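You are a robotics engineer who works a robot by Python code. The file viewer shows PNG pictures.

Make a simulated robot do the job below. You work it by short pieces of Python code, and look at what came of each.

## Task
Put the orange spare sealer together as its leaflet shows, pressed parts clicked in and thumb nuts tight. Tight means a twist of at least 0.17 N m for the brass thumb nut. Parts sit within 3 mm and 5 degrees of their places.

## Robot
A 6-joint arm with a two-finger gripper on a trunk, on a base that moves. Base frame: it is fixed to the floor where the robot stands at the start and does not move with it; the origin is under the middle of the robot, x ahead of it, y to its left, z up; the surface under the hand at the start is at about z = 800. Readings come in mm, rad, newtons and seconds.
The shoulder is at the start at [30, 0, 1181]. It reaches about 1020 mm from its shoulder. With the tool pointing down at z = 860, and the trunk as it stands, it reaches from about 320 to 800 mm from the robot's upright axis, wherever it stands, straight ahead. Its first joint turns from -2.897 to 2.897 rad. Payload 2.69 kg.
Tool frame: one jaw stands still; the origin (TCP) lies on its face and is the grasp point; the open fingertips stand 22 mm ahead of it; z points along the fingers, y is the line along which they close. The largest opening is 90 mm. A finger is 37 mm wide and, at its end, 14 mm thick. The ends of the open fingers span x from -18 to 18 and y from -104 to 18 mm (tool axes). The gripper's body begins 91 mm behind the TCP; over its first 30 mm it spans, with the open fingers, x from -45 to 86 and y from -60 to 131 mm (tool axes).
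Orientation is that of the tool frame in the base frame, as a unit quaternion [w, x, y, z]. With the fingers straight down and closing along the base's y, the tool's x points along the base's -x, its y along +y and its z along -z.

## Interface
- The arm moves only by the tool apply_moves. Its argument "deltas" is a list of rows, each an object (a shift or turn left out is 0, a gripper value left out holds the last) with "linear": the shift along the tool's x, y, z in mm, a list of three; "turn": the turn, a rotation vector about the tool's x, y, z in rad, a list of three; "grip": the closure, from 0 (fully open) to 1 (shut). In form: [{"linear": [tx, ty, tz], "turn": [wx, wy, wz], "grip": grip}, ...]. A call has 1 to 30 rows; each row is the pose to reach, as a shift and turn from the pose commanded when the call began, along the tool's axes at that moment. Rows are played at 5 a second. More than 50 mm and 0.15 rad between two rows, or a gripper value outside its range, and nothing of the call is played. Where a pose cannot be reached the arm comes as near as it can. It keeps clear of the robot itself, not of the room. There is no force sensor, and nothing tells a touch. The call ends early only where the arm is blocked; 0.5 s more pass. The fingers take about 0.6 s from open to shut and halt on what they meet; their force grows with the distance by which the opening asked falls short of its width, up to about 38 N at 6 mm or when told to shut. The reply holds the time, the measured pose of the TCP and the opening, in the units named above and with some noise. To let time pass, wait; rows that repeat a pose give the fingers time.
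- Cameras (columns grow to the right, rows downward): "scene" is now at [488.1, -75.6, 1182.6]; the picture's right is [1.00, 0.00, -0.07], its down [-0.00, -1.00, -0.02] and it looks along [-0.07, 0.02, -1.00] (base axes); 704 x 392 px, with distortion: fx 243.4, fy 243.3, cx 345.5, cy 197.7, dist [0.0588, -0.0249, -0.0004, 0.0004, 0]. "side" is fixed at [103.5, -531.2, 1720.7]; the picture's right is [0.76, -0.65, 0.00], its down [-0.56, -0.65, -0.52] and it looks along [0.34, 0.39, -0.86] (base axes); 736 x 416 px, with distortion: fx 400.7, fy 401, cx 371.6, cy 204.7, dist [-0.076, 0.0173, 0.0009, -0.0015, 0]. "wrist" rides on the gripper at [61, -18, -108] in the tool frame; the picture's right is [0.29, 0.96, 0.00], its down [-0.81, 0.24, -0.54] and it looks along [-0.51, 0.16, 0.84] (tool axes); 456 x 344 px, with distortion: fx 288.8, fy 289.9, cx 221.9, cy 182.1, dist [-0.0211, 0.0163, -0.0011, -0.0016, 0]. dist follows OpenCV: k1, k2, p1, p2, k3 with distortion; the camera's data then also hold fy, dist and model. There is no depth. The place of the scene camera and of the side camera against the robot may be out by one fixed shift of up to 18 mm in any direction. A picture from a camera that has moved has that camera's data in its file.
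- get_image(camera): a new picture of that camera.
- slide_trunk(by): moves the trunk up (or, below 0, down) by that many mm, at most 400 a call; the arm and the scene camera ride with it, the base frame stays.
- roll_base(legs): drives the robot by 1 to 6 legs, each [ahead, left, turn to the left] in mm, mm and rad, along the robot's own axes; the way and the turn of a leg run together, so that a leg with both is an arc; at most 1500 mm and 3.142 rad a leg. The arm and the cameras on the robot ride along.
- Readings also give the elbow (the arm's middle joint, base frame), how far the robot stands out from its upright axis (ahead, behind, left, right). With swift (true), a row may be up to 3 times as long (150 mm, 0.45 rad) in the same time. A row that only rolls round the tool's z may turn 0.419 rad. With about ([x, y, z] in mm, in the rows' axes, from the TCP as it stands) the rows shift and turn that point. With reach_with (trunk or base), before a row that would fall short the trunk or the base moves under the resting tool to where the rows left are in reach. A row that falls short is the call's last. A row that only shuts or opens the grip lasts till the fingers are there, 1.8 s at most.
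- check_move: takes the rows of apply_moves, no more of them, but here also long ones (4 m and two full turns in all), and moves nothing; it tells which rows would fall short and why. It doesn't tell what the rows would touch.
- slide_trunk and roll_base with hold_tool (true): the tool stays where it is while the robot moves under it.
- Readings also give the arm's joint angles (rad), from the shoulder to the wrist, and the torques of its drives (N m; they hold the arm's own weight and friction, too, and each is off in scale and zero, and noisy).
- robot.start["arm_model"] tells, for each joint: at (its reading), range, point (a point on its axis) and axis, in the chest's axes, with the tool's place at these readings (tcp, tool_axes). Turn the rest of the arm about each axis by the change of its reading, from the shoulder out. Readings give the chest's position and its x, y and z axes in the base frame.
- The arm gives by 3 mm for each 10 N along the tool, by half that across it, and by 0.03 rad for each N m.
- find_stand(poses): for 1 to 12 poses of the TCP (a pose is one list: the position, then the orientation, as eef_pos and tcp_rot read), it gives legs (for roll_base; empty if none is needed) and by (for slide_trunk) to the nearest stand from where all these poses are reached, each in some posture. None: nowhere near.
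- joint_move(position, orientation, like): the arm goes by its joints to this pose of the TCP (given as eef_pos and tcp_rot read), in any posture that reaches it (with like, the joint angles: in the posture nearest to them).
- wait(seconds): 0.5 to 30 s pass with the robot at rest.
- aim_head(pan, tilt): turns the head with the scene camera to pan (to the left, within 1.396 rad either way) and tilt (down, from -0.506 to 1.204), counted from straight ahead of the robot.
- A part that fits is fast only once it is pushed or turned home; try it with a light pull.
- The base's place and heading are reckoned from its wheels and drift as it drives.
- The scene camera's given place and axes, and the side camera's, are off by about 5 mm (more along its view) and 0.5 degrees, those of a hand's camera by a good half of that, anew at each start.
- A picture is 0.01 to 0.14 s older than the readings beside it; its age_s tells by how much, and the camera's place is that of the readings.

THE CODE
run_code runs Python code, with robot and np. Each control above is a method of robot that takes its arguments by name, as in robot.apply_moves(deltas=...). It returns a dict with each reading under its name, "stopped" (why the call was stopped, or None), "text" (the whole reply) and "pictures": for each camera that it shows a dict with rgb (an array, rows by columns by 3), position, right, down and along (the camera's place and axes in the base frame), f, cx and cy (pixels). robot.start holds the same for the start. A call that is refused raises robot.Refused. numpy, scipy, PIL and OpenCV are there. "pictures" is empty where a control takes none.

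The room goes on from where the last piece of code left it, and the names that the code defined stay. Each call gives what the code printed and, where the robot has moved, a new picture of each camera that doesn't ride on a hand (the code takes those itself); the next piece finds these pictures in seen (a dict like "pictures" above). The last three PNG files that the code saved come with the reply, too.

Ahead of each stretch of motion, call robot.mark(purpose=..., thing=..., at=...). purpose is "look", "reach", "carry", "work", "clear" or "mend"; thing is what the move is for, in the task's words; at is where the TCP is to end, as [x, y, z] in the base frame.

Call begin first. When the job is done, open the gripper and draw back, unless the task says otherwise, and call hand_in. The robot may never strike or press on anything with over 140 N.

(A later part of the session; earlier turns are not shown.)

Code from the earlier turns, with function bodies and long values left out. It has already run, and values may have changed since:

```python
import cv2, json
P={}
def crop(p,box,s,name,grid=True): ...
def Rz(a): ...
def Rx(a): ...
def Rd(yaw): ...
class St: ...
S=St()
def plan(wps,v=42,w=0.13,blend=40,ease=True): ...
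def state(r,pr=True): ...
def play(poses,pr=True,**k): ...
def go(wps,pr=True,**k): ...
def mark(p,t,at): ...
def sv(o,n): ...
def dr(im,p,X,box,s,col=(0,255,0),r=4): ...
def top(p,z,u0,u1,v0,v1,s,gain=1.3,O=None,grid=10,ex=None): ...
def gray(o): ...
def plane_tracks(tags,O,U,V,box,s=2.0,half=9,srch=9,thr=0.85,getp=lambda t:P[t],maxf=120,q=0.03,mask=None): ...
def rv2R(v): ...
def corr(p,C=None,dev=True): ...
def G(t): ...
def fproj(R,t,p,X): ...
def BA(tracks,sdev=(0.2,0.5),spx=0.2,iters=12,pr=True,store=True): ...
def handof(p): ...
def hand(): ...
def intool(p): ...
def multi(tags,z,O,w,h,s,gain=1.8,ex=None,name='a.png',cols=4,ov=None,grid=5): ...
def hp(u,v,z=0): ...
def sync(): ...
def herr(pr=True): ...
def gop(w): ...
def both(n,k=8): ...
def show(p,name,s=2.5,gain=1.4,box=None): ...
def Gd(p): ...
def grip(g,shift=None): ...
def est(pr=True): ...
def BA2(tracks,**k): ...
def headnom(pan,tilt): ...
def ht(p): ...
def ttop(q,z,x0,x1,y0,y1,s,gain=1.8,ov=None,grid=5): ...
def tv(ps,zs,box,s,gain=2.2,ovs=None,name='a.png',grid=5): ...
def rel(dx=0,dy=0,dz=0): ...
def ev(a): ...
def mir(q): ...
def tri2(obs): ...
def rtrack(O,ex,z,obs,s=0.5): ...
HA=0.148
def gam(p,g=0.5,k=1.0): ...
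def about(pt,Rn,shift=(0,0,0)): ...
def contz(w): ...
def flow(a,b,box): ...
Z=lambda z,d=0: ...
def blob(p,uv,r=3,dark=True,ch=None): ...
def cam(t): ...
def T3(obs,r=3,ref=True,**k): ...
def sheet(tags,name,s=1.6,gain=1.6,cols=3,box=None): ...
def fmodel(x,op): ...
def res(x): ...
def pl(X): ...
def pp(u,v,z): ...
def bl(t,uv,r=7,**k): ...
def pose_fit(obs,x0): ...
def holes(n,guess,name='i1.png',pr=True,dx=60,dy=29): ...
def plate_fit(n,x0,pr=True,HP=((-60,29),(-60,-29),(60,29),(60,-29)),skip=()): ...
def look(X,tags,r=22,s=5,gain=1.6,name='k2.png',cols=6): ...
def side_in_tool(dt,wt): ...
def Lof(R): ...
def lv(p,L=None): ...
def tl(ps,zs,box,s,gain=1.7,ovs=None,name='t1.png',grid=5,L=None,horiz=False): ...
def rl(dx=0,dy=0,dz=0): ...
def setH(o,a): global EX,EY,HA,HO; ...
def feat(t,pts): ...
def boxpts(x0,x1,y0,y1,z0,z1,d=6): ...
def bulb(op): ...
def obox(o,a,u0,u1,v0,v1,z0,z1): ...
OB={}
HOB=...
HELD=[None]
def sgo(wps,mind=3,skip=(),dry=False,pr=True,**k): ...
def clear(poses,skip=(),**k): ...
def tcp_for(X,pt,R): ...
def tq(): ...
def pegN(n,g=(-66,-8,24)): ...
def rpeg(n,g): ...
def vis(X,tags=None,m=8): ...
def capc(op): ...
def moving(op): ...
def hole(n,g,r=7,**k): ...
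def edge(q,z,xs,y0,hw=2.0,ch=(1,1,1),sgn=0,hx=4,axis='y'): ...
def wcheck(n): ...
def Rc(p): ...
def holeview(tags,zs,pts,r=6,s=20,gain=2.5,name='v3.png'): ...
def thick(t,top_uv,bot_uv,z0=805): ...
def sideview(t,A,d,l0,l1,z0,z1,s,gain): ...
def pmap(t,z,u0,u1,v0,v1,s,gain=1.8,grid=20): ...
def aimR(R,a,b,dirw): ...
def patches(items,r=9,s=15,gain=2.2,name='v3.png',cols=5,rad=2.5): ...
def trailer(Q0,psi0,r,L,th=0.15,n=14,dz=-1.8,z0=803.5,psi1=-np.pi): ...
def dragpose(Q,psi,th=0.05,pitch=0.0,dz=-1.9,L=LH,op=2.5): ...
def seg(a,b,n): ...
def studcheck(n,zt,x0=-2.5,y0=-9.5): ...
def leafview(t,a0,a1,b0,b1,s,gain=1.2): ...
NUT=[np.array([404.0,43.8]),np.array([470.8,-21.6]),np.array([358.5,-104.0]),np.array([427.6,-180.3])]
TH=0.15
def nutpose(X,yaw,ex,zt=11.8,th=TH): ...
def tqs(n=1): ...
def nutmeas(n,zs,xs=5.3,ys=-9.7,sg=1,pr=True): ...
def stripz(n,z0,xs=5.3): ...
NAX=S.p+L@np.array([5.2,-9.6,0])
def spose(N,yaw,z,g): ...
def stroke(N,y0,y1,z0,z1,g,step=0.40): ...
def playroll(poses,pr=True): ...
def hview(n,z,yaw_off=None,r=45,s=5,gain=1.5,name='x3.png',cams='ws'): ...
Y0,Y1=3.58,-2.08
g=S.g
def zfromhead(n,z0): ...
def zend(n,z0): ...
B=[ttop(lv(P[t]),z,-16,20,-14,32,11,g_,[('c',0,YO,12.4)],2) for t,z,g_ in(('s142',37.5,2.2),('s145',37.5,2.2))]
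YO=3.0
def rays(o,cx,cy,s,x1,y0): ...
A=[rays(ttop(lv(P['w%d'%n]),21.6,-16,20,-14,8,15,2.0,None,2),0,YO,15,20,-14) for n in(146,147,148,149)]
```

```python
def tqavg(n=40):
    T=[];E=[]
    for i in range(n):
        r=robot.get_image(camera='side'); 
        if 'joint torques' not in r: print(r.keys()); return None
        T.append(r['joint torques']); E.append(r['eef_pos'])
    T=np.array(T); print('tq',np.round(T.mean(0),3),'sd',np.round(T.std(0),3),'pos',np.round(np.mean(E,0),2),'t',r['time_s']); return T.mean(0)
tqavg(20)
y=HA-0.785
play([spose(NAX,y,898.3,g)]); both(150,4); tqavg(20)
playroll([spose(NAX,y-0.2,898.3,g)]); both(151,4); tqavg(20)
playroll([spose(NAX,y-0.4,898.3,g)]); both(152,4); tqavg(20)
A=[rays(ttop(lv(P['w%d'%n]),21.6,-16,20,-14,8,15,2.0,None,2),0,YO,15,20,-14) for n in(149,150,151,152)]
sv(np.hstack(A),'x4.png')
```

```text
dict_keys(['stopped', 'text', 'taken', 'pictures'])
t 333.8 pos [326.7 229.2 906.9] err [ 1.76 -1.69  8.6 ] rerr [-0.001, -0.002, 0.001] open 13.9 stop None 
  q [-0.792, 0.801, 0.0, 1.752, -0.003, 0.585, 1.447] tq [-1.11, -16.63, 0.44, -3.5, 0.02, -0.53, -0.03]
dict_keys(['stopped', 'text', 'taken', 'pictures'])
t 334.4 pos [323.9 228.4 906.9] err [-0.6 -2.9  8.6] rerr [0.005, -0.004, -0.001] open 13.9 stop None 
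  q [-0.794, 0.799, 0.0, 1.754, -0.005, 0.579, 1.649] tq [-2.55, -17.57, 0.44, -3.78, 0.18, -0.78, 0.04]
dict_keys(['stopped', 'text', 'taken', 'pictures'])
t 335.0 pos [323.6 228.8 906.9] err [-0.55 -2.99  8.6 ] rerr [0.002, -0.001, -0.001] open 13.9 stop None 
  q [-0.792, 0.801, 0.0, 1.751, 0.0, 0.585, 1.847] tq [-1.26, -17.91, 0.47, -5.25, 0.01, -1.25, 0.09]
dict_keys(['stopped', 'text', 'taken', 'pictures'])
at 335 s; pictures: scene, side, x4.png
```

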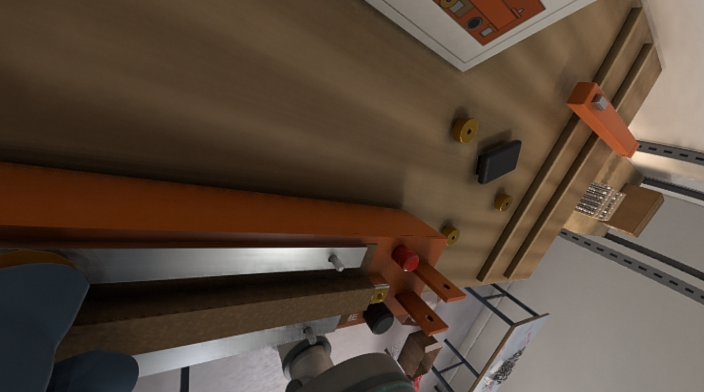

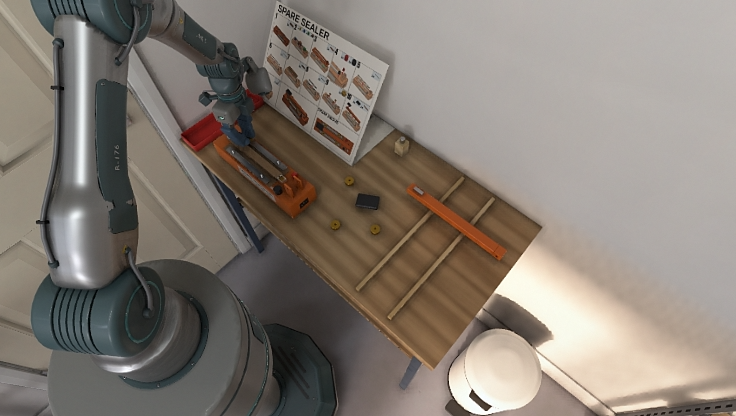

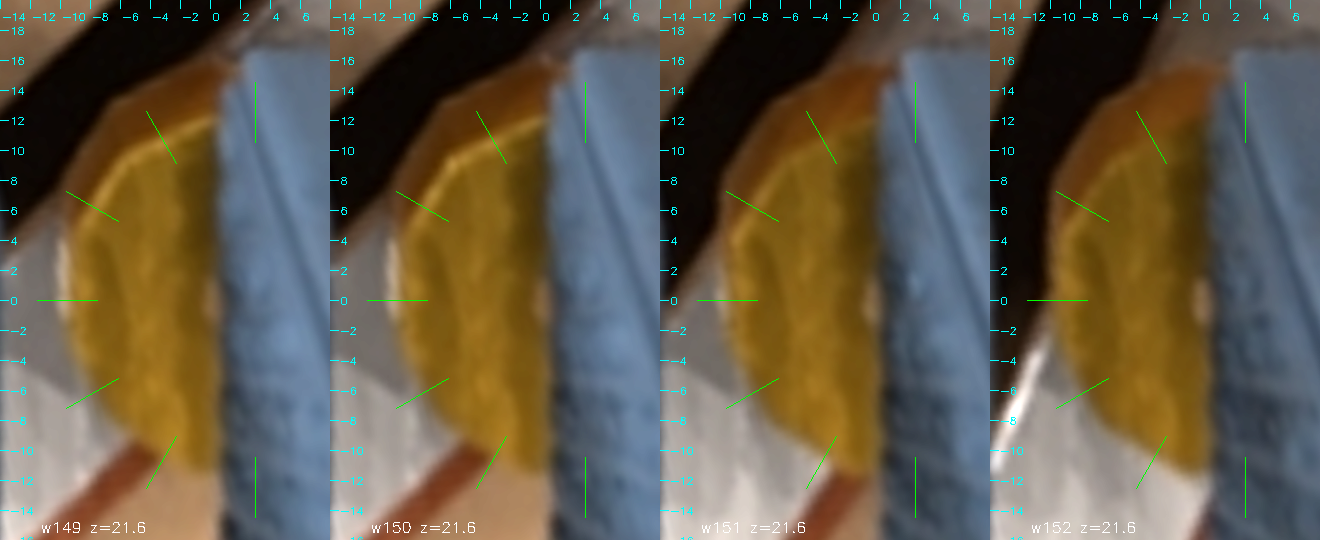

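```python
y=HA-0.785-0.4
playroll(stroke(NAX,y,Y1,898.3,897.8,g,step=0.41)); both(153,4); print(zend(153,38))
back=[spose(NAX,Y1,909.5,g)]+stroke(NAX,Y1,Y0,909.5,910,g,step=0.41)
playroll(back)
playroll([spose(NAX,Y0,905,g),spose(NAX,Y0,897.5,g)]); both(154,4)
playroll(stroke(NAX,Y0,0.75,897.5,896.5,g,step=0.41)); both(155,4)
playroll(stroke(NAX,0.75,Y1,896.5,895.5,g,step=0.41)); both(156,4); print(zend(156,36))
A=[rays(ttop(lv(P['w%d'%n]),21.6,-16,20,-14,8,15,2.0,None,2),0,YO,15,20,-14) for n in(153,154,155,156)]
sv(np.hstack(A),'x4.png')
```

```text
t 336.2 pos [323.9 231.3 907. ] err [-0.24 -3.44  9.2 ] rerr [0.0, 0.0, 0.002] open 13.9 stop None 
  q [-0.796, 0.806, 0.0, 1.742, 0.0, 0.592, 2.878] tq [-0.57, -17.63, 0.42, -6.09, -0.13, -1.75, -0.03]
(np.float64(38.0), np.float64(0.44))
t 340.4 pos [324.  233.4 911. ] err [-1.48 -2.6   1.  ] rerr [0.003, -0.003, 0.001] open 13.9 stop None 
  q [-0.796, 0.792, 0.0, 1.749, 0.002, 0.593, -2.786] tq [-0.62, -27.26, -0.13, -6.4, -0.11, 0.11, 0.07]
t 341.0 pos [325.6 235.3 906.8] err [ 0.12 -0.7   9.3 ] rerr [0.005, -0.003, -0.001] open 13.9 stop None 
  q [-0.798, 0.806, 0.0, 1.74, 0.0, 0.586, -2.78] tq [-1.0, -15.3, 0.33, -3.14, -0.21, -0.27, 0.03]
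t 343.0 pos [328.2 227.8 906. ] err [-0.6  -3.29  9.5 ] rerr [-0.001, 0.002, -0.003] open 13.9 stop None 
  q [-0.785, 0.81, 0.0, 1.735, 0.003, 0.6, 0.038] tq [-0.06, -16.42, 0.12, -4.99, -0.25, -2.02, 0.01]
t 345.0 pos [324.2 233.4 905.5] err [ 0.06 -1.34 10.  ] rerr [0.004, 0.0, -0.001] open 13.9 stop None 
  q [-0.798, 0.808, 0.0, 1.74, 0.003, 0.59, 2.876] tq [0.38, -14.95, -0.01, -3.95, -0.09, -1.24, 0.02]
(np.float64(37.5), np.float64(-0.72))
at 345 s; pictures: scene, side, x4.png
```

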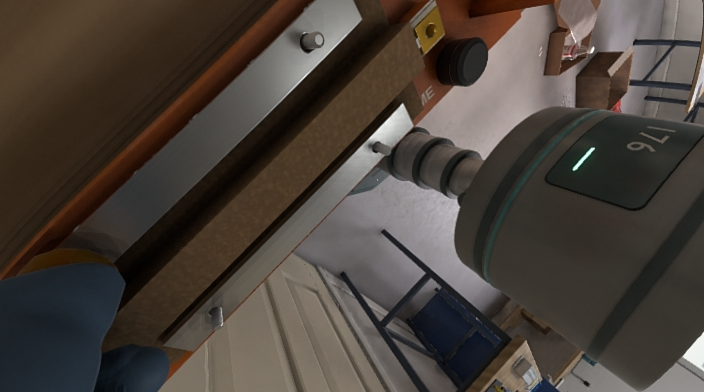

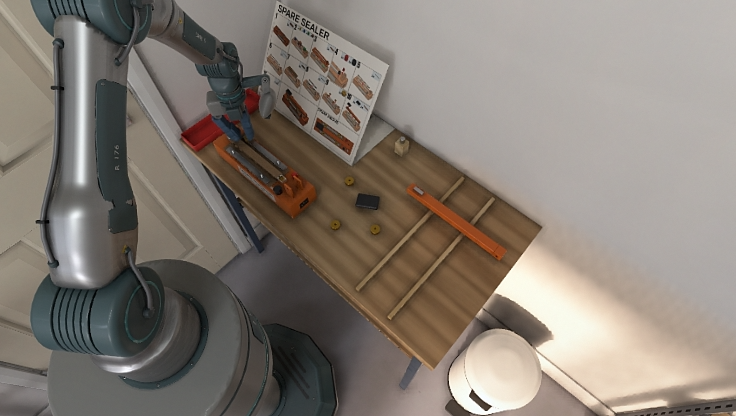

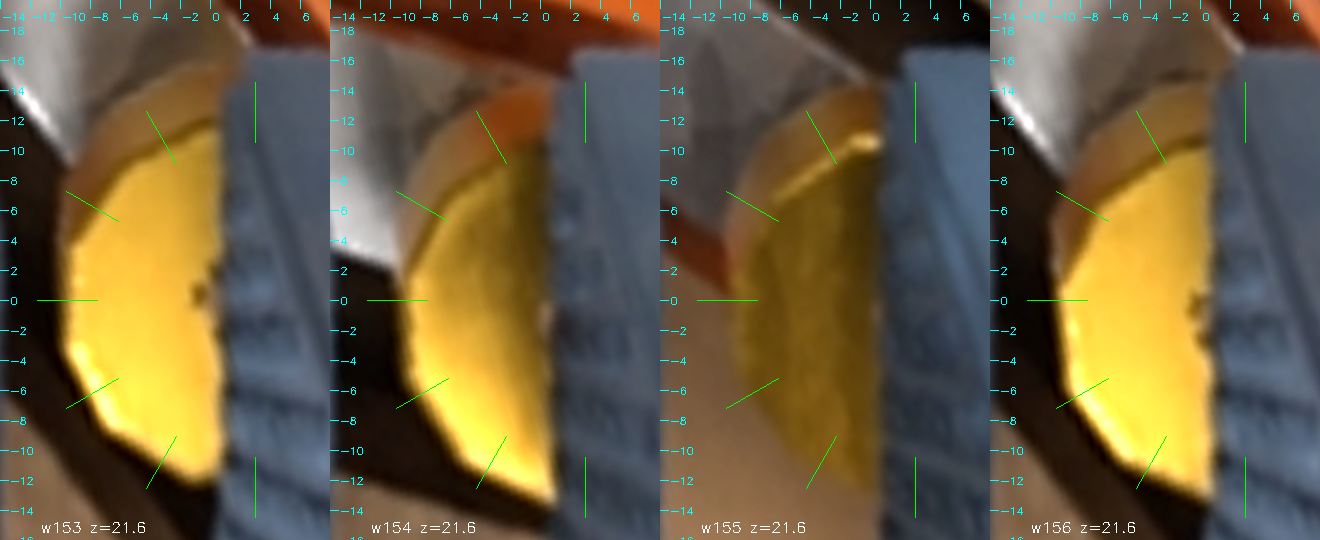

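```python
def rollrows(seq,N,yaw0,z0,g):
    """seq of (yaw,z); one call, turning about the spin point"""
    rows=[dict(linear=[0.,0.,float(round(z0-z,3))],turn=[0.,0.,float(round(yaw0-y,5))],grip=float(g)) for y,z in seq]
    r=robot.apply_moves(deltas=rows,about=[0.,float(YO),22.])
    S.p,S.R,S.g=spose(N,seq[-1][0],seq[-1][1],g); state(r)
    if r['stopped'] or 'short' in r['text']: print('!!!',r['text']); raise RuntimeError('stopped')
def lin(y0,y1,z0,z1):
    n=int(np.ceil(abs(y1-y0)/0.415)); return [(y0+(y1-y0)*t,z0+(z1-z0)*t) for t in np.linspace(0,1,n+1)[1:]]
def cycle(N,ya,yb,yc,ztouch,feed,press=9.3,up=3.2):
    """lift at ya, wind back to yb, press, stroke to yc"""
    z0=S.p[2]; seq=[(ya,ztouch+up)]+lin(ya,yb,ztouch+up,ztouch+up-1.0)+[(yb,ztouch-press)]+lin(yb,yc,ztouch-press,ztouch-press-feed)
    rollrows(seq,N,ya,z0,S.g)
for n in (157,158):
    zt=S.mp[2]-0.8
    cycle(NAX,Y1,Y0,Y1,zt,1.3,press=8.8); both(n,4); print(zend(n,S.mp[2]-868.3))
A=[rays(ttop(lv(P['w%d'%n]),21.6,-16,20,-14,8,15,2.0,None,2),0,YO,15,20,-14) for n in(156,157,158)]
sv(np.hstack(A),'x4.png')
```

```text
t 351.6 pos [324.9 232.2 905.6] err [ 0.76 -2.54 11.  ] rerr [0.001, -0.006, 0.002] open 13.9 stop None 
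  q [-0.798, 0.81, 0.0, 1.74, -0.003, 0.586, 2.88] tq [0.48, -15.0, 0.2, -2.46, -0.32, -0.93, 0.01]
(np.float64(36.36), np.float64(-0.38))
t 358.1 pos [323.3 232.2 904.3] err [-0.84 -2.54  9.6 ] rerr [-0.001, -0.003, 0.006] open 13.9 stop None 
  q [-0.799, 0.812, 0.0, 1.738, -0.005, 0.59, 2.88] tq [-0.03, -15.54, 0.5, -4.41, -0.23, -1.41, 0.08]
(np.float64(35.62), np.float64(-0.18))
at 358 s; pictures: scene, side, x4.png
```

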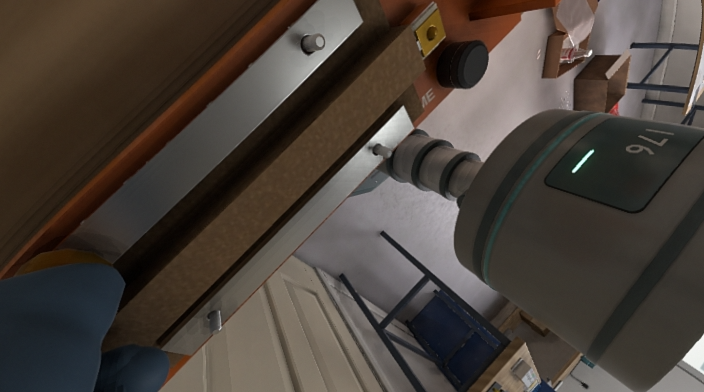

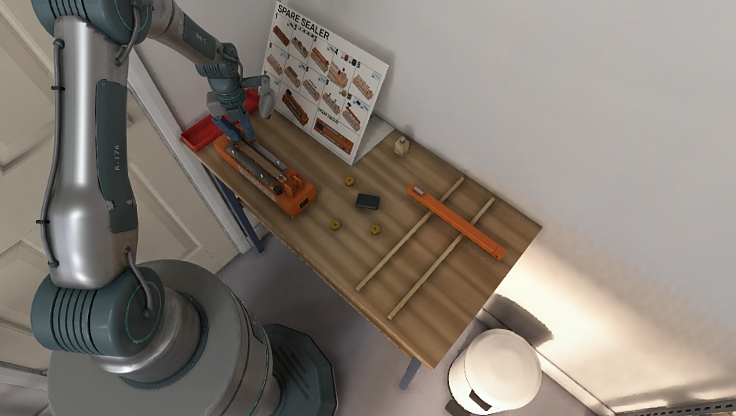

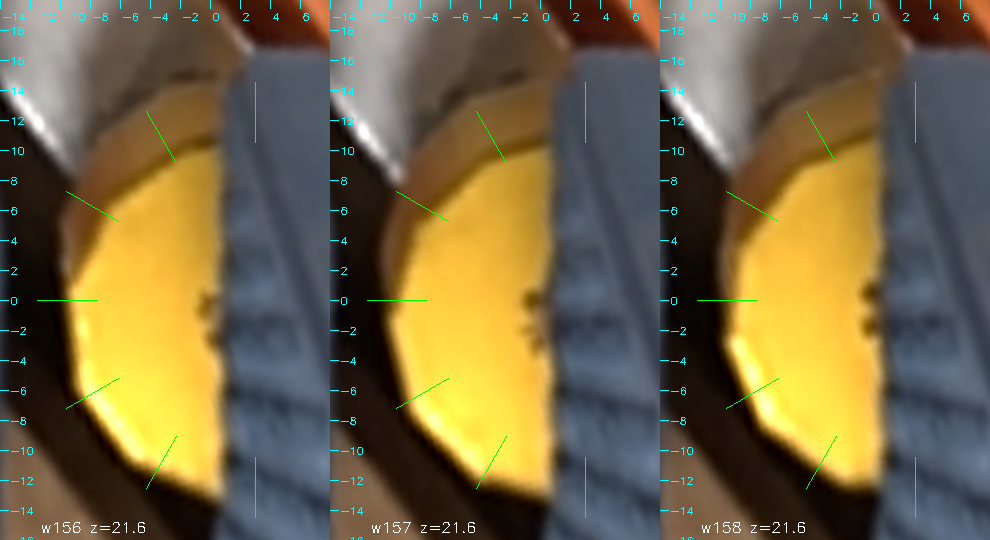

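```python
zt=903.6
for n in (159,160,161):
    cycle(NAX,Y1,Y0,Y1,zt,0.75,press=8.6); both(n,4); print(zend(n,S.mp[2]-868.5)); zt-=0.75
A=[rays(ttop(lv(P['w%d'%n]),21.6,-16,20,-14,8,15,2.0,None,2),0,YO,15,20,-14) for n in(158,159,160,161)]
sv(np.hstack(A),'x4.png')
sv(np.hstack([np.clip(crop(P[t],(0,200,200,340),3,None)*2.5,0,255).astype(np.uint8) for t in('s158','s161')]),'x2.png')
```

```text
t 364.5 pos [328.4 232.9 905. ] err [ 4.26 -1.84 10.75] rerr [-0.0, -0.012, 0.002] open 13.9 stop None 
  q [-0.798, 0.81, 0.0, 1.738, -0.014, 0.585, 2.889] tq [-5.95, -14.07, 0.64, 0.51, 1.35, 0.84, 0.04]
(np.float64(35.42), np.float64(0.41))
t 370.8 pos [327.  231.8 903.5] err [ 2.86 -2.94 10.  ] rerr [-0.001, -0.003, 0.004] open 13.9 stop None 
  q [-0.796, 0.813, 0.0, 1.735, -0.009, 0.592, 2.88] tq [-5.63, -13.81, 0.6, -2.02, 1.18, -0.99, 0.09]
(np.float64(35.52), np.float64(1.61))
t 377.3 pos [326.7 232.  904.2] err [ 2.56 -2.74 11.45] rerr [-0.003, -0.006, 0.004] open 13.9 stop None 
  q [-0.798, 0.813, 0.0, 1.735, -0.014, 0.592, 2.887] tq [-4.88, -13.56, 0.13, -1.29, 1.14, -0.65, -0.07]
(np.float64(35.72), np.float64(0.63))
at 377 s; pictures: scene, side, x4.png, x2.png
```

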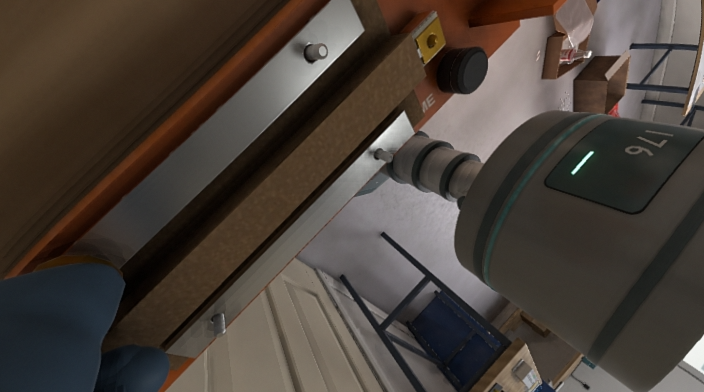

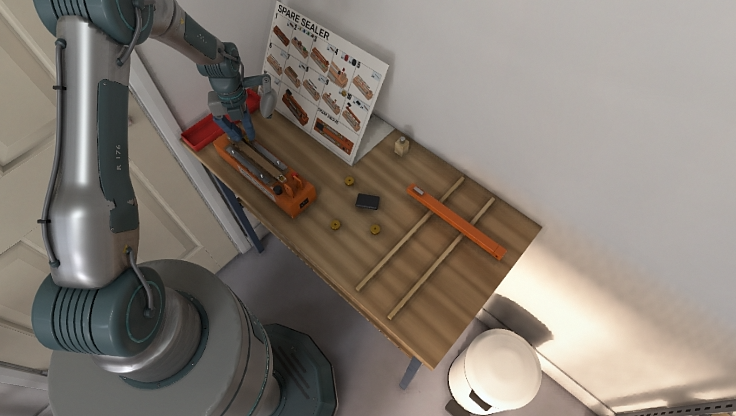

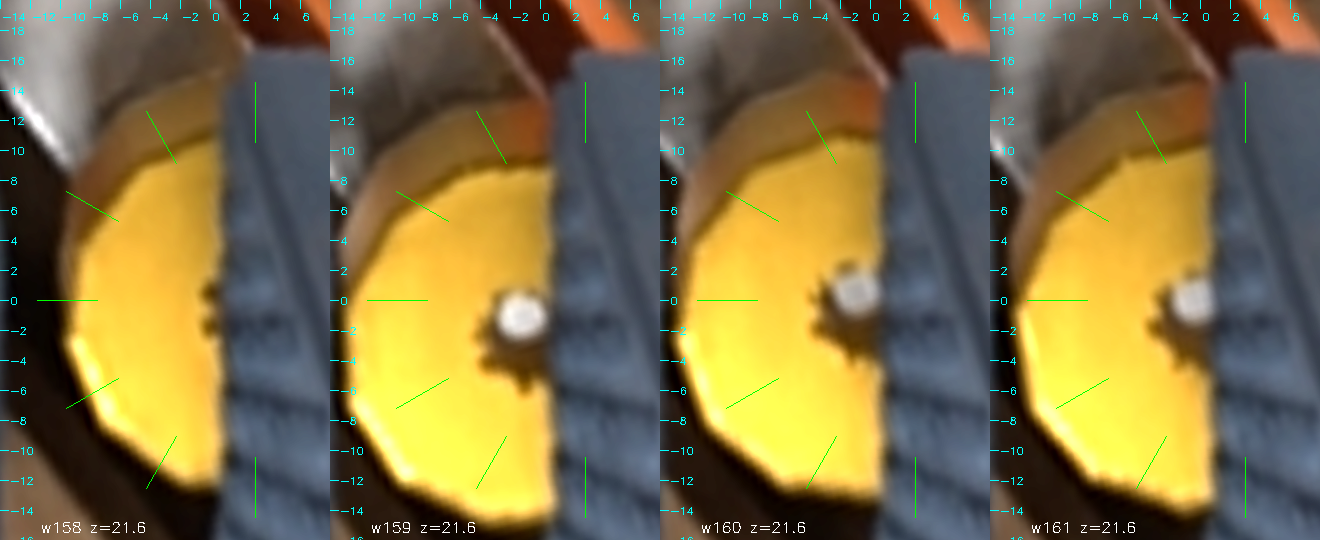

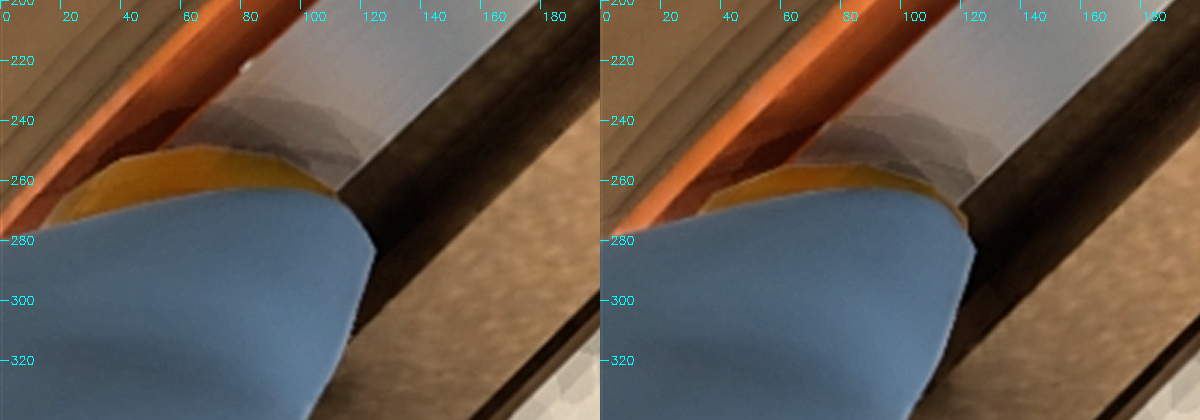

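```python
def gpose(N,yaw,ztop,g,ex=8.,dy=0.,dz=0.,th=TH):
    """two-finger hold on a nut whose axis is N and top ztop (command coordinates)"""
    R=Rd(yaw)@Rx(-th); return (np.array([N[0],N[1],ztop+11.8+dz])-Rd(yaw)@np.array([ex,-9.8-dy,0]),R,g)
ZT=882.6-0.8
yg=0.197
mark('reach','brass thumb nut',gpose(NAX,yg,ZT,0)[0])
rollrows([(Y1,908.0)]+lin(Y1,yg,908.0,908.0),NAX,Y1,S.p[2],S.g)
a=gpose(NAX,yg,ZT,gop(29),dy=2,dz=13); b=gpose(NAX,yg,ZT,gop(29),dy=1.5)
clear(plan([a,b],v=8,w=0.08,blend=3),skip=('stud+29+60',))
go([a,b],v=8,w=0.08,blend=3)
est(); both(162)
o=rays(ttop(lv(P['w162']),11.8,-12,40,-35,15,12,1.8,[('c',8,-11.3,12.4)],5),8,-11.3,12,40,-35); sv(o,'x4.png')
```

```text
t 379.2 pos [327.4 227.1 907.5] err [ 0.06 -3.24 -0.5 ] rerr [0.002, -0.002, -0.001] open 13.9 stop None 
  q [-0.787, 0.792, 0.0, 1.756, 0.0, 0.588, 0.593] tq [-0.73, -26.29, 0.38, -7.19, 0.04, 0.05, 0.06]
clearance: ['moving/stripF 2.4 @5/5', 'fixed/stripF 3.3 @5/5', 'moving/flange 5.3 @5/5', 'fixed/hat 5.9 @4/5', 'fixed/flange 6.2 @5/5', 'moving/housing 6.9 @5/5']
t 380.5 pos [331.8 242.8 895.2] err [-0.59 -3.13  1.6 ] rerr [0.001, 0.002, -0.002] open 29.0 stop None 
  q [-0.749, 0.817, 0.0, 1.768, 0.274, 0.487, 0.316] tq [-0.8, -27.63, 0.64, -6.78, 0.2, -0.23, 0.05]
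hand [331.79 243.21 895.29] - cmd [-0.6  -2.72  1.69] cam-eef [-0.03  1.17  0.25] rot mrad [ 1.48 -0.69 -1.47]
at 381 s; pictures: scene, side, x4.png
```

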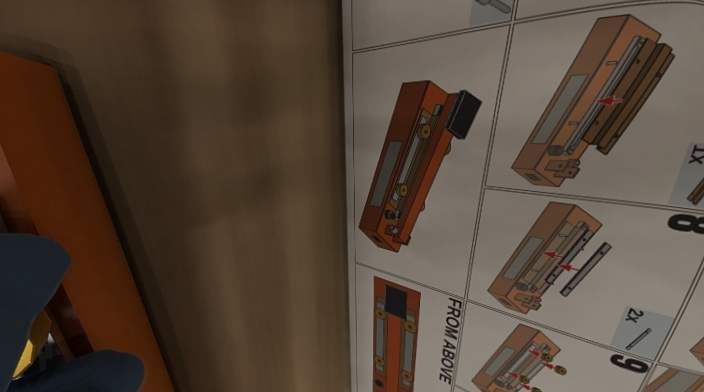

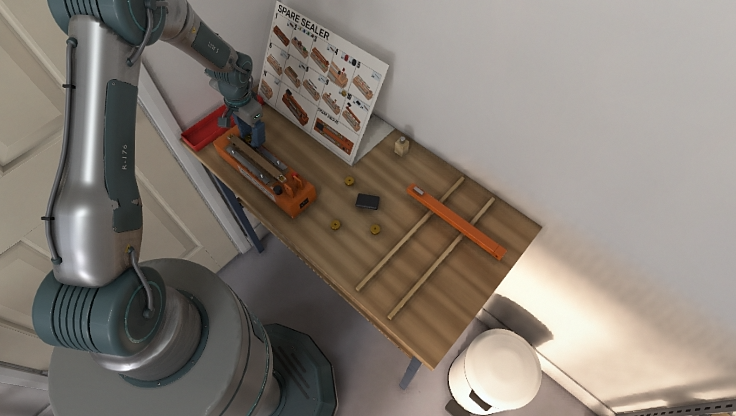

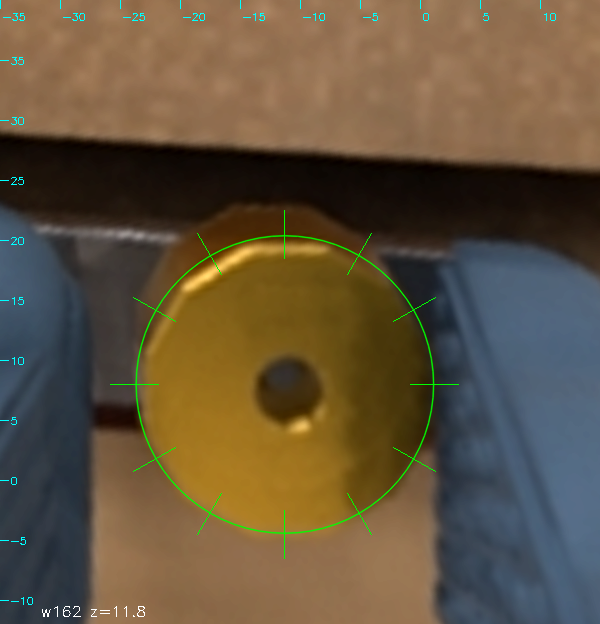

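```python
def t7(n=3):
    v=[S.last['joint torques'][6]]
    for i in range(n):
        r=robot.wait(seconds=0.5); v.append(r['joint torques'][6])
    print('t7',v,'mean',round(np.mean(v),3)); return np.mean(v)
p=rl(-0.3,-1.0,0.7)
play([(p,S.R,gop(24)),(p,S.R,gop(19.3)),(p,S.R,gop(19.3))])
t7(3); both(163,4)
NG=S.p+Lof(S.R)@np.array([7.8,-9.8,0])
def turn_about(N,da):
    Rz_=Rz(da); return (N+Rz_@(S.p-N),Rz_@S.R,S.g)
mark('work','brass thumb nut',turn_about(NG,-0.42)[0])
for n in (164,165):
    play([turn_about(NG,-0.14)]); t7(3); both(n,4)
A=[rays(ttop(lv(P['w%d'%n]),11.8,-8,30,-26,6,12,1.8,None,5),7.8,-9.6,12,30,-26) for n in(163,164,165)]
sv(np.hstack(A),'x4.png')
```

```text
t 381.4 pos [333.3 242.9 892.9] err [ 0.42 -2.11  0.  ] rerr [0.001, 0.002, -0.004] open 22.6 stop None 
  q [-0.745, 0.822, 0.0, 1.766, 0.276, 0.489, 0.312] tq [-1.36, -27.85, 0.18, -7.74, 0.15, 0.09, -0.09]
t7 [-0.09, 0.04, -0.08, -0.01] mean -0.035
t 383.5 pos [333.4 241.2 893.4] err [-0.98 -2.9   0.5 ] rerr [0.008, 0.004, 0.005] open 22.0 stop None 
  q [-0.745, 0.815, 0.0, 1.78, 0.279, 0.461, 0.438] tq [-1.35, -27.62, 0.46, -6.92, 0.15, -0.16, 0.15]
t7 [0.15, 0.3, 0.14, 0.2] mean 0.198
t 385.7 pos [336.1 240.8 893.3] err [ 0.36 -2.19  0.4 ] rerr [0.004, -0.0, 0.005] open 22.8 stop None 
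  q [-0.749, 0.81, 0.0, 1.791, 0.246, 0.435, 0.609] tq [-3.12, -26.98, 0.47, -5.72, 0.68, 0.18, 0.34]
t7 [0.34, 0.4, 0.34, 0.21] mean 0.322
at 387 s; pictures: scene, side, x4.png
```

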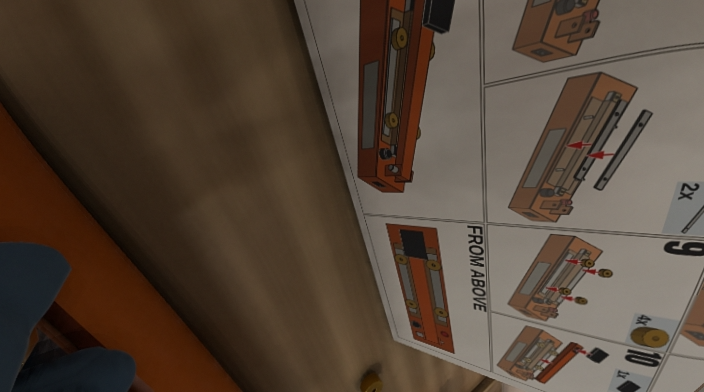

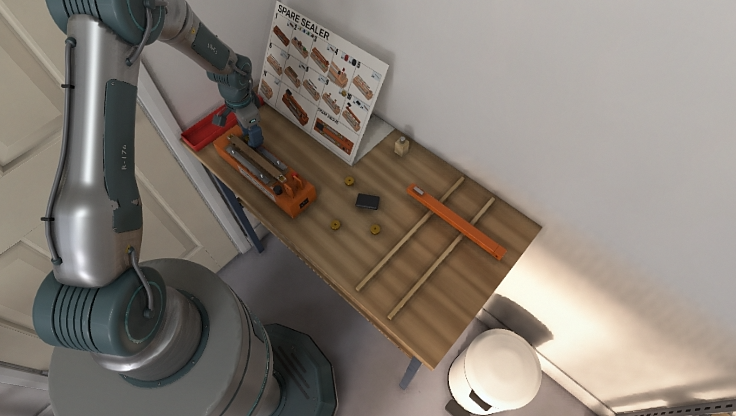

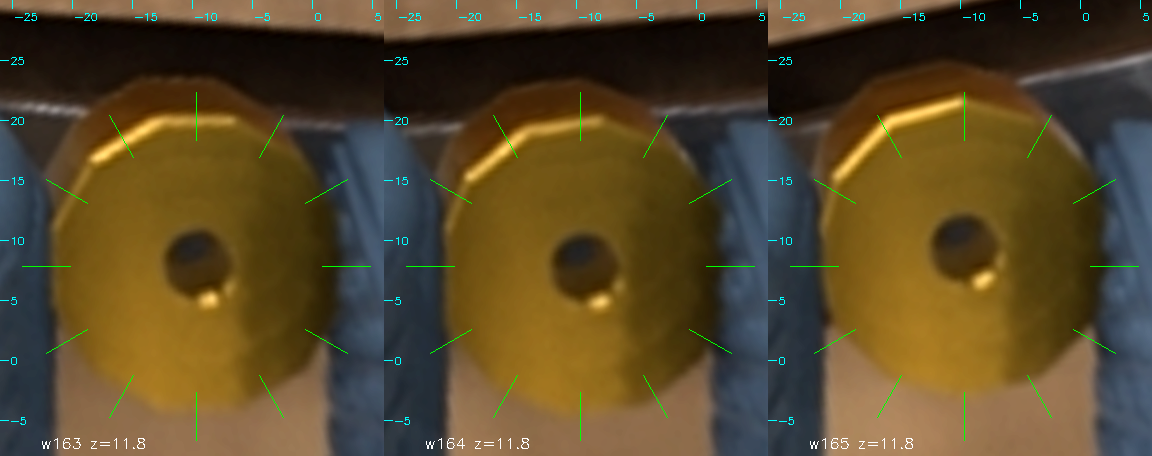

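```python
NG=S.p+Lof(S.R)@np.array([8.5,-9.8,0])
play([(S.p,S.R,gop(16.0))])
a=turn_about(NG,-0.06); b=turn_about(NG,-0.12)
play([a,b]); t7(2); both(166,4)
A=[rays(ttop(lv(P['w%d'%n]),11.8,-8,30,-26,6,12,1.8,None,5),9.3,-9.6,12,30,-26) for n in(165,166)]
sv(np.hstack(A),'x4.png')
```

```text
t 387.7 pos [336.1 240.6 893.3] err [ 0.36 -2.39  0.4 ] rerr [0.004, -0.004, 0.002] open 22.5 stop None 
  q [-0.75, 0.81, 0.0, 1.794, 0.244, 0.429, 0.614] tq [-3.35, -26.89, 0.57, -6.15, 0.62, 0.04, 0.4]
t 388.6 pos [338.8 238.8 893.8] err [ 2.05 -3.01  0.9 ] rerr [0.004, -0.006, 0.012] open 22.7 stop None 
  q [-0.75, 0.806, 0.0, 1.801, 0.22, 0.412, 0.745] tq [-4.09, -27.17, 0.66, -5.65, 1.16, 0.23, 0.46]
t7 [0.46, 0.5, 0.47] mean 0.477
at 390 s; pictures: scene, side, x4.png
```

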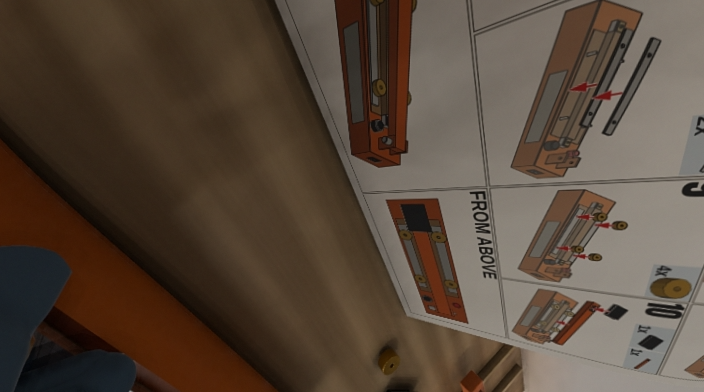

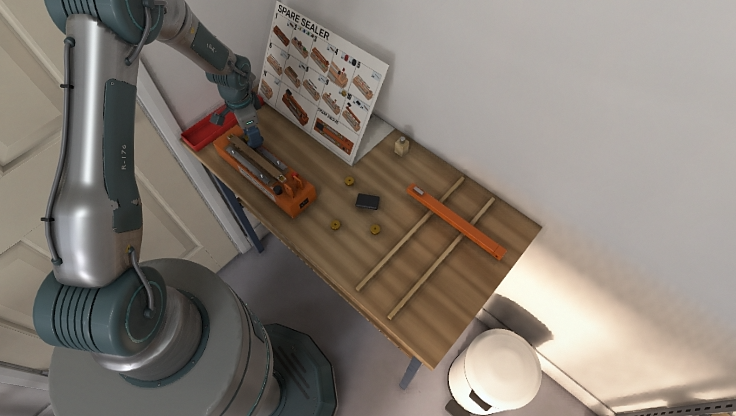

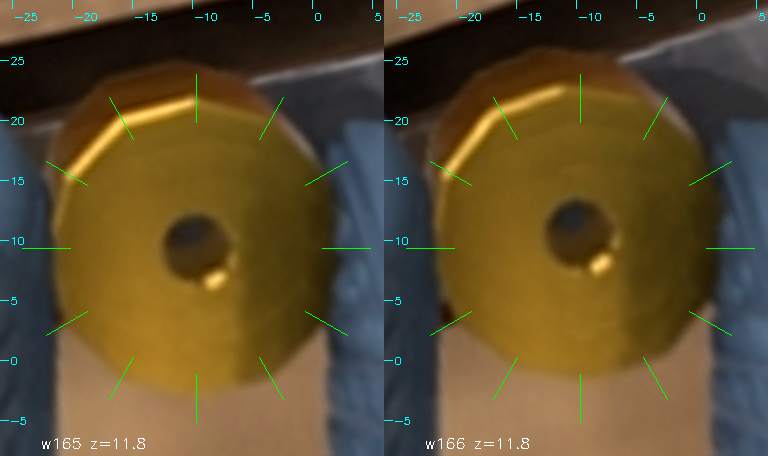

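```python
HOB['nutFp']=(16.5,41.5,47.5,72.5,868,883)
mark('clear','brass thumb nut',S.p+[0,0,30])
play([(S.p,S.R,gop(27))]); 
p1=rl(0,1.5,-24)
p,Rn,pt=nutpose([*NUT[1],814+15],HA,5); p=p+Lof(Rn)@np.array([0,3,0])
go([(p1,S.R,gop(28))],v=14,ease=False)
mark('reach','brass thumb nut',p)
ok=sgo([(S.p+[35,-30,14],Rn,gop(31)),(p+[-6,14,55],Rn,gop(31)),(p,Rn,gop(31),22)],mind=3)
def nutview(n,z,cx,cy,name='x4.png',gain=1.7):
    o=[rays(ttop(lv(P[t+str(n)]),z,cx-20,cx+20,cy-20,cy+20,13,gain,[('c',cx,cy,12.2),('c',cx,cy,2.8)],5),cx,cy,13,cx+20,cy-20) for t in 'ws']; sv(np.hstack(o),name)
if ok:
    est(); both(167); nutview(167,26.8,5,-13.2)
```

```text
t 390.3 pos [336.5 240.2 894.4] err [-0.25 -1.61  1.5 ] rerr [0.005, -0.003, -0.0] open 27.1 stop None 
  q [-0.756, 0.805, 0.0, 1.805, 0.215, 0.408, 0.768] tq [0.2, -26.93, 0.41, -6.07, 0.03, -0.01, 0.11]
t 391.3 pos [336.9 239.6 917. ] err [-0.16 -3.68  0.1 ] rerr [0.001, -0.003, -0.004] open 28.1 stop None 
  q [-0.754, 0.761, 0.0, 1.808, 0.195, 0.452, 0.791] tq [-0.39, -27.01, -0.19, -6.63, 0.17, -0.2, 0.0]
clearance: ['fixed/nut1 6.6 @12/12', 'head/leaf 6.9 @12/12', 'moving/nut1 7.6 @12/12', 'moving/pad 13.0 @12/12', 'fixed/leaf 14.5 @12/12', 'fixed/nutFp 14.9 @1/12']
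12 rows; every row is in reach
t 394.3 pos [472.9  -7.9 839.7] err [-1.88 -2.57 -1.1 ] rerr [0.0, 0.0, -0.004] open 30.9 stop None 
  q [-0.229, 0.934, 0.0, 1.721, 0.325, 0.492, -0.188] tq [-1.07, -27.75, 0.56, -5.97, 0.12, 0.01, 0.06]
hand [473.2   -7.83 840.36] - cmd [-1.58 -2.49 -0.44] cam-eef [0.86 0.21 1.87] rot mrad [ 0.65  1.83 -4.4 ]
at 394 s; pictures: scene, side, x4.png
```

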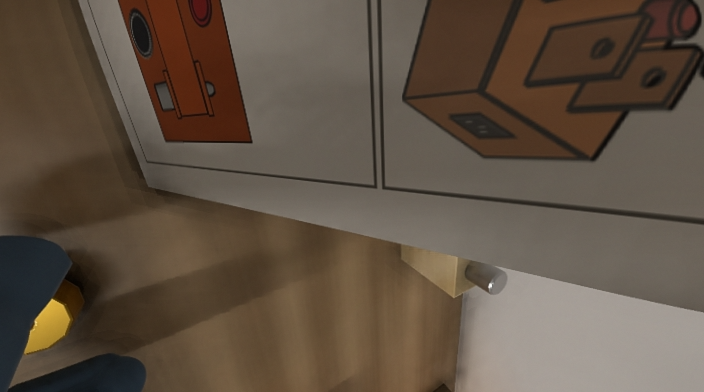

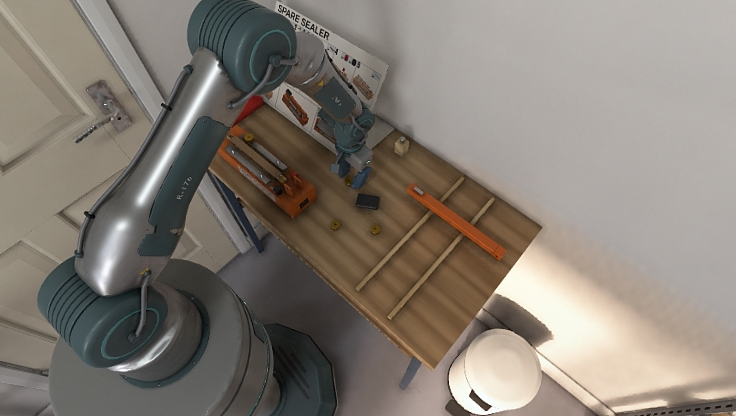

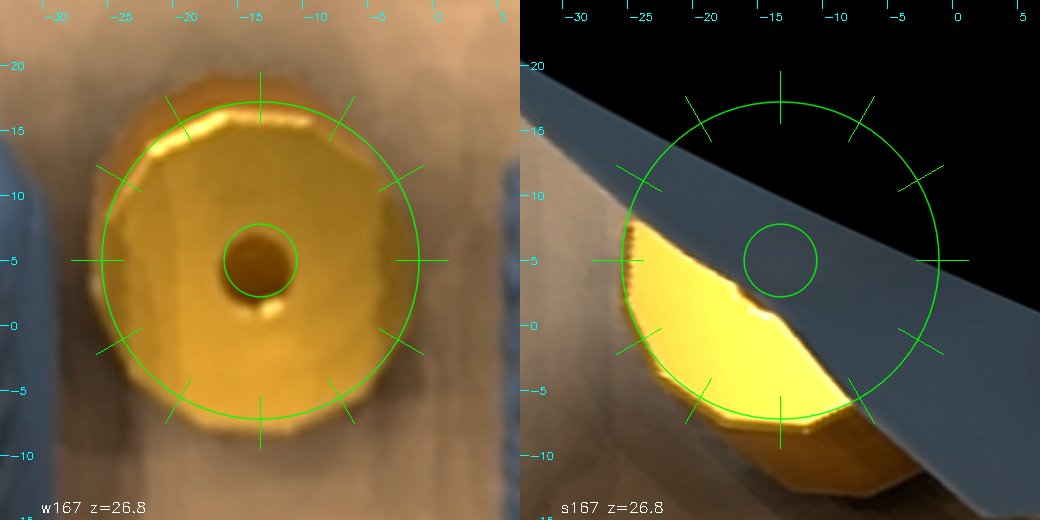

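```python
def picknut(cx,cy,z,ex,da=0.):
    L=Lof(S.R); C=S.p+L@np.array([cx,cy,0]); Rn=Rz(da)@S.R; L2=Lof(Rn)
    p=C-L2@np.array([ex,-10.7,0])-[0,0,z-11.8]; m=C-L2@np.array([ex,-12.2,0])-[0,0,(z-11.8)*0.55]
    go([(m,Rn,gop(30)),(p,Rn,gop(28))],v=10,pr=False)
    play([(S.p,S.R,gop(23.5)),(S.p,S.R,gop(19)),(S.p,S.R,gop(17))])
def holdnut(ex,ey=-9.5):
    M=S.R.T@Lof(S.R)
    HELD[0]=np.vstack([[[ex+12*np.cos(a),ey+12*np.sin(a),z] for a in np.linspace(0,6.28,13) for z in(11.8,23)],[[ex,ey,25.8]]])@M.T
    return M@np.array([ex,ey,25.8])
picknut(4.1,-13.6,26.8,5)
both(168,4); nutview(168,11.8,5,-9.5,name='x2.png')
if 21<S.op<23.5:
    OB.pop('nut1',None); NB=holdnut(5)
    Rn=Rd(HA)@Rx(-TH); tgt=tcp_for(hp(29,-60,879.7+4),NB,Rn)
    mark('carry','brass thumb nut',tgt)
    ok=sgo([(S.p+[-14,10,55],Rn,None),(np.array([395,75,928.]),Rn,None),(tgt+[10,-6,14],Rn,None),(tgt,Rn,None,20)],mind=-3,skip=('table',))
    if ok:
        est(); both(169); print(stripz(169,41))
        tl(['w169'],[11.8,41],(-30,70,-95,45),4,name='x3.png',horiz=True,gain=1.4,grid=10)
```

```text
t 397.2 pos [474.9 -10.9 825.1] err [-1.16 -2.81 -0.7 ] rerr [0.003, -0.004, -0.004] open 21.6 stop None 
  q [-0.223, 0.963, 0.0, 1.71, 0.337, 0.471, -0.208] tq [-2.26, -27.78, 0.17, -5.96, 0.07, 0.16, 0.16]
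clearance: ['held/stud+29-60 2.7 @8/8', 'head/leaf 4.3 @1/8', 'held/hat 9.5 @8/8', 'fixed/hat 9.8 @8/8', 'fixed/stud+29-60 12.3 @8/8', 'moving/stud+29-60 13.1 @8/8']
8 rows; every row is in reach
t 399.2 pos [346.4 123.8 910.1] err [-0.62 -1.02  0.6 ] rerr [0.003, -0.006, -0.004] open 21.6 stop None 
  q [-0.552, 0.698, 0.0, 1.991, 0.353, 0.407, 0.101] tq [-1.02, -24.01, -0.02, -5.45, 0.13, 0.1, -0.08]
hand [346.34 122.96 910.02] - cmd [-0.69 -1.86  0.52] cam-eef [-0.18 -2.4  -0.23] rot mrad [ 1.61 -2.6  -4.61]
(np.float64(30.89473684210511), np.float64(6.333684210526329))
at 399 s; pictures: scene, side, x2.png, x3.png
```

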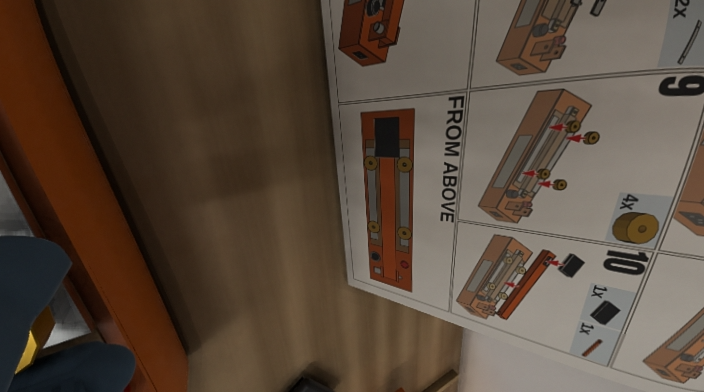

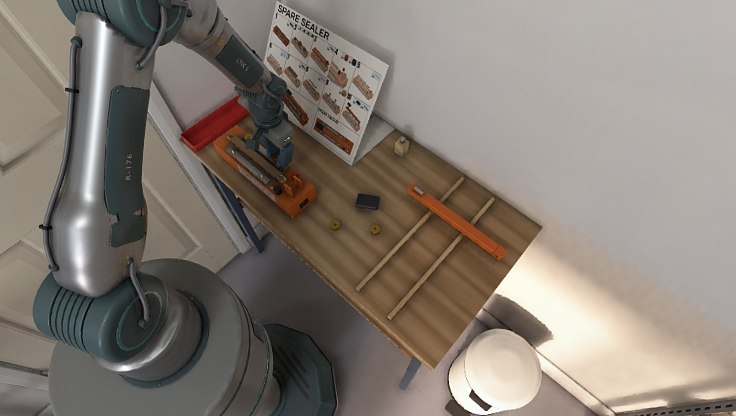

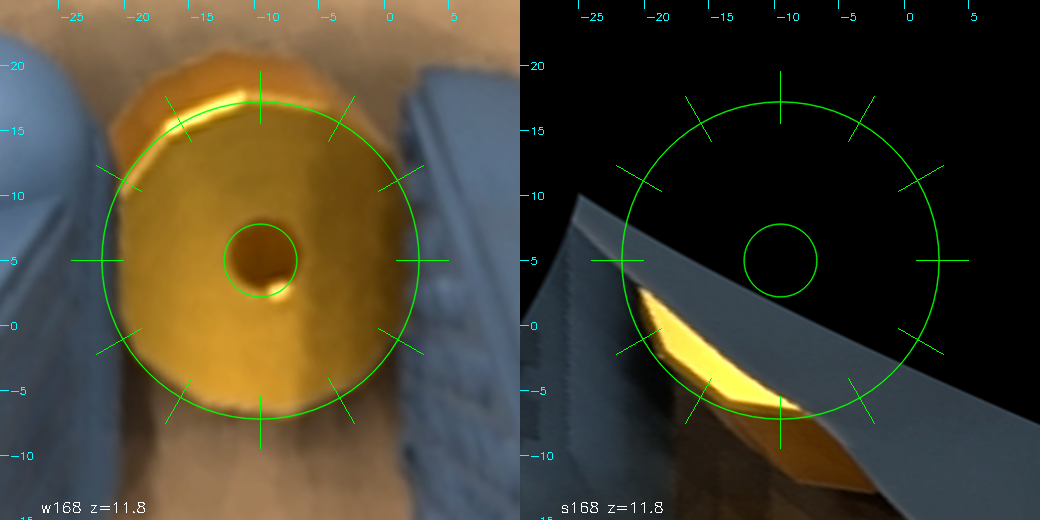

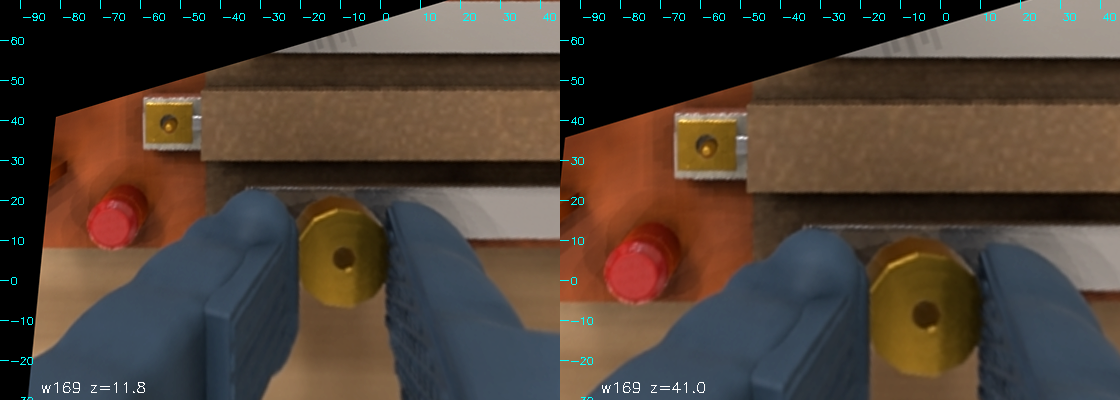

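```python
def studloc(n,z0,xs,ys,su,sv_,pr=True):
    """yaw=HA. su=+1 far side (ridge at +x), sv_=+1 stud at the +v end"""
    w=lv(P['w%s'%n]); s=lv(P['s%s'%n]); r=[]
    yy=[-80,-70,-58] if sv_>0 else [42,50,58]
    for z in (z0,z0+2):
        a=np.median(edge(w,z,yy,xs+8.0,hw=2.5,axis='x')); b=np.median(edge(w,z,yy,xs-8.3,hw=2.5,axis='x'))
        yo=[-5,5,15] if su>0 else ([-22,-18,-14])
        o=np.median(edge(w,z,yo,xs+su*49.8,hw=3,axis='x')); r.append((su*(o-(a+b)/2),(a+b)/2,a-b,o))
    t=(50.15-r[0][0])/(r[1][0]-r[0][0]); z=z0+2*t; c=r[0][1]+t*(r[1][1]-r[0][1])
    ce=edge(w,z+3.2,[xs+su*13,xs+su*44] if su>0 else [xs+5,xs-5],ys+sv_*38.5,hw=2.5,hx=2)
    he=edge(w,z-10.4,[xs+su*23.5,xs+su*35],ys+sv_*38.5,hw=2.5,hx=2)
    print('z',round(z,1),'strip centre x',round(c,2),'w',round(r[0][2],2),'cover end',ce,'hat end',he,'-> y',np.round(np.r_[ce,he]-sv_*38.4,2))
studloc(139,40.8,5.3,-9.7,1,1)
studloc(169,41,5.5,-9.5,1,-1)
w=lv(P['w169']); print(edge(w,41,[12.3],-34.5,hw=2.5,hx=0.8))
w=lv(P['w136']); print('w136 -v ends: strip',edge(w,67.7,[-18,-10],-140,hw=3,hx=2,axis='x'),'cover',edge(w,70.9,[-14,-25,-65],-153,hw=3,hx=2,axis='x'))
s=lv(P['s136']); print('s136 -v ends: strip',edge(s,67.7,[-18,-10],-139.5,hw=3,hx=2,axis='x'),'cover',edge(s,70.9,[-14,-20],-152.5,hw=3,hx=2,axis='x'))
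patches([('s136',-115,-14.3,56.6),('s136',-115,-14.3,67.7),('w169',34.5,-56.5,29)],r=8,s=20,gain=1.3,name='x2.png')
```

```text
z 40.7 strip centre x 4.94 w 16.37 cover end [28.59 27.92] hat end [28.03 28.66] -> y [ -9.81 -10.48 -10.37  -9.74]
z 41.0 strip centre x 5.6 w 16.29 cover end [-47.29 -47.36] hat end [-49.47 -49.34] -> y [ -8.89  -8.96 -11.07 -10.94]
[-34.74]
w136 -v ends: strip [-140.51 -140.32] cover [-150.41 -150.55 -155.6 ]
s136 -v ends: strip [-139.15 -139.17] cover [-151.54 -151.65]
at 399 s; pictures: x2.png
```

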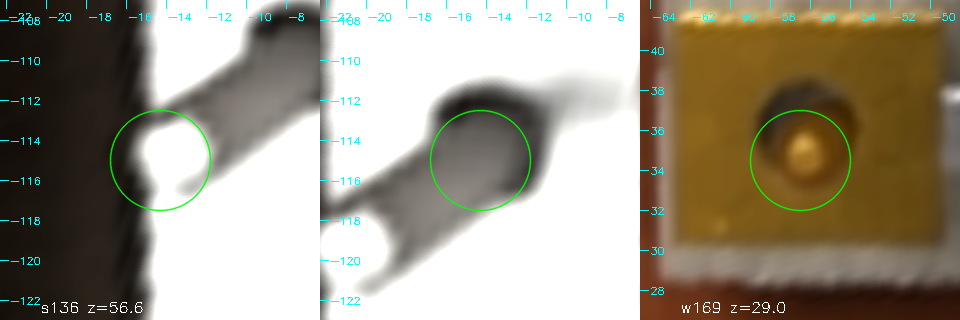

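```python
go([(rl(0.2,0,5),S.R,None,4),(rl(0.2,0,12.3),S.R,None,4)],ease=False)
est(); both(170); studloc(170,29.5,5.5,-9.8,1,-1); nutview(170,11.8,5.5,-9.3)
```

```text
t 400.4 pos [346.  121.4 898.3] err [-0.82 -3.39  1.1 ] rerr [0.005, -0.002, -0.002] open 21.6 stop None 
  q [-0.55, 0.724, 0.0, 1.988, 0.374, 0.387, 0.075] tq [-2.43, -23.97, 0.33, -5.97, 0.52, 0.02, 0.05]
hand [346.3  121.73 898.28] - cmd [-0.53 -3.07  1.08] cam-eef [ 0.85  0.93 -0.06] rot mrad [ 3.97 -2.32 -1.14]
z 29.2 strip centre x 5.44 w 16.21 cover end [-47.38 -46.5 ] hat end [-47.82 -46.25] -> y [-8.98 -8.1  -9.42 -7.85]
at 400 s; pictures: scene, side, x4.png
```

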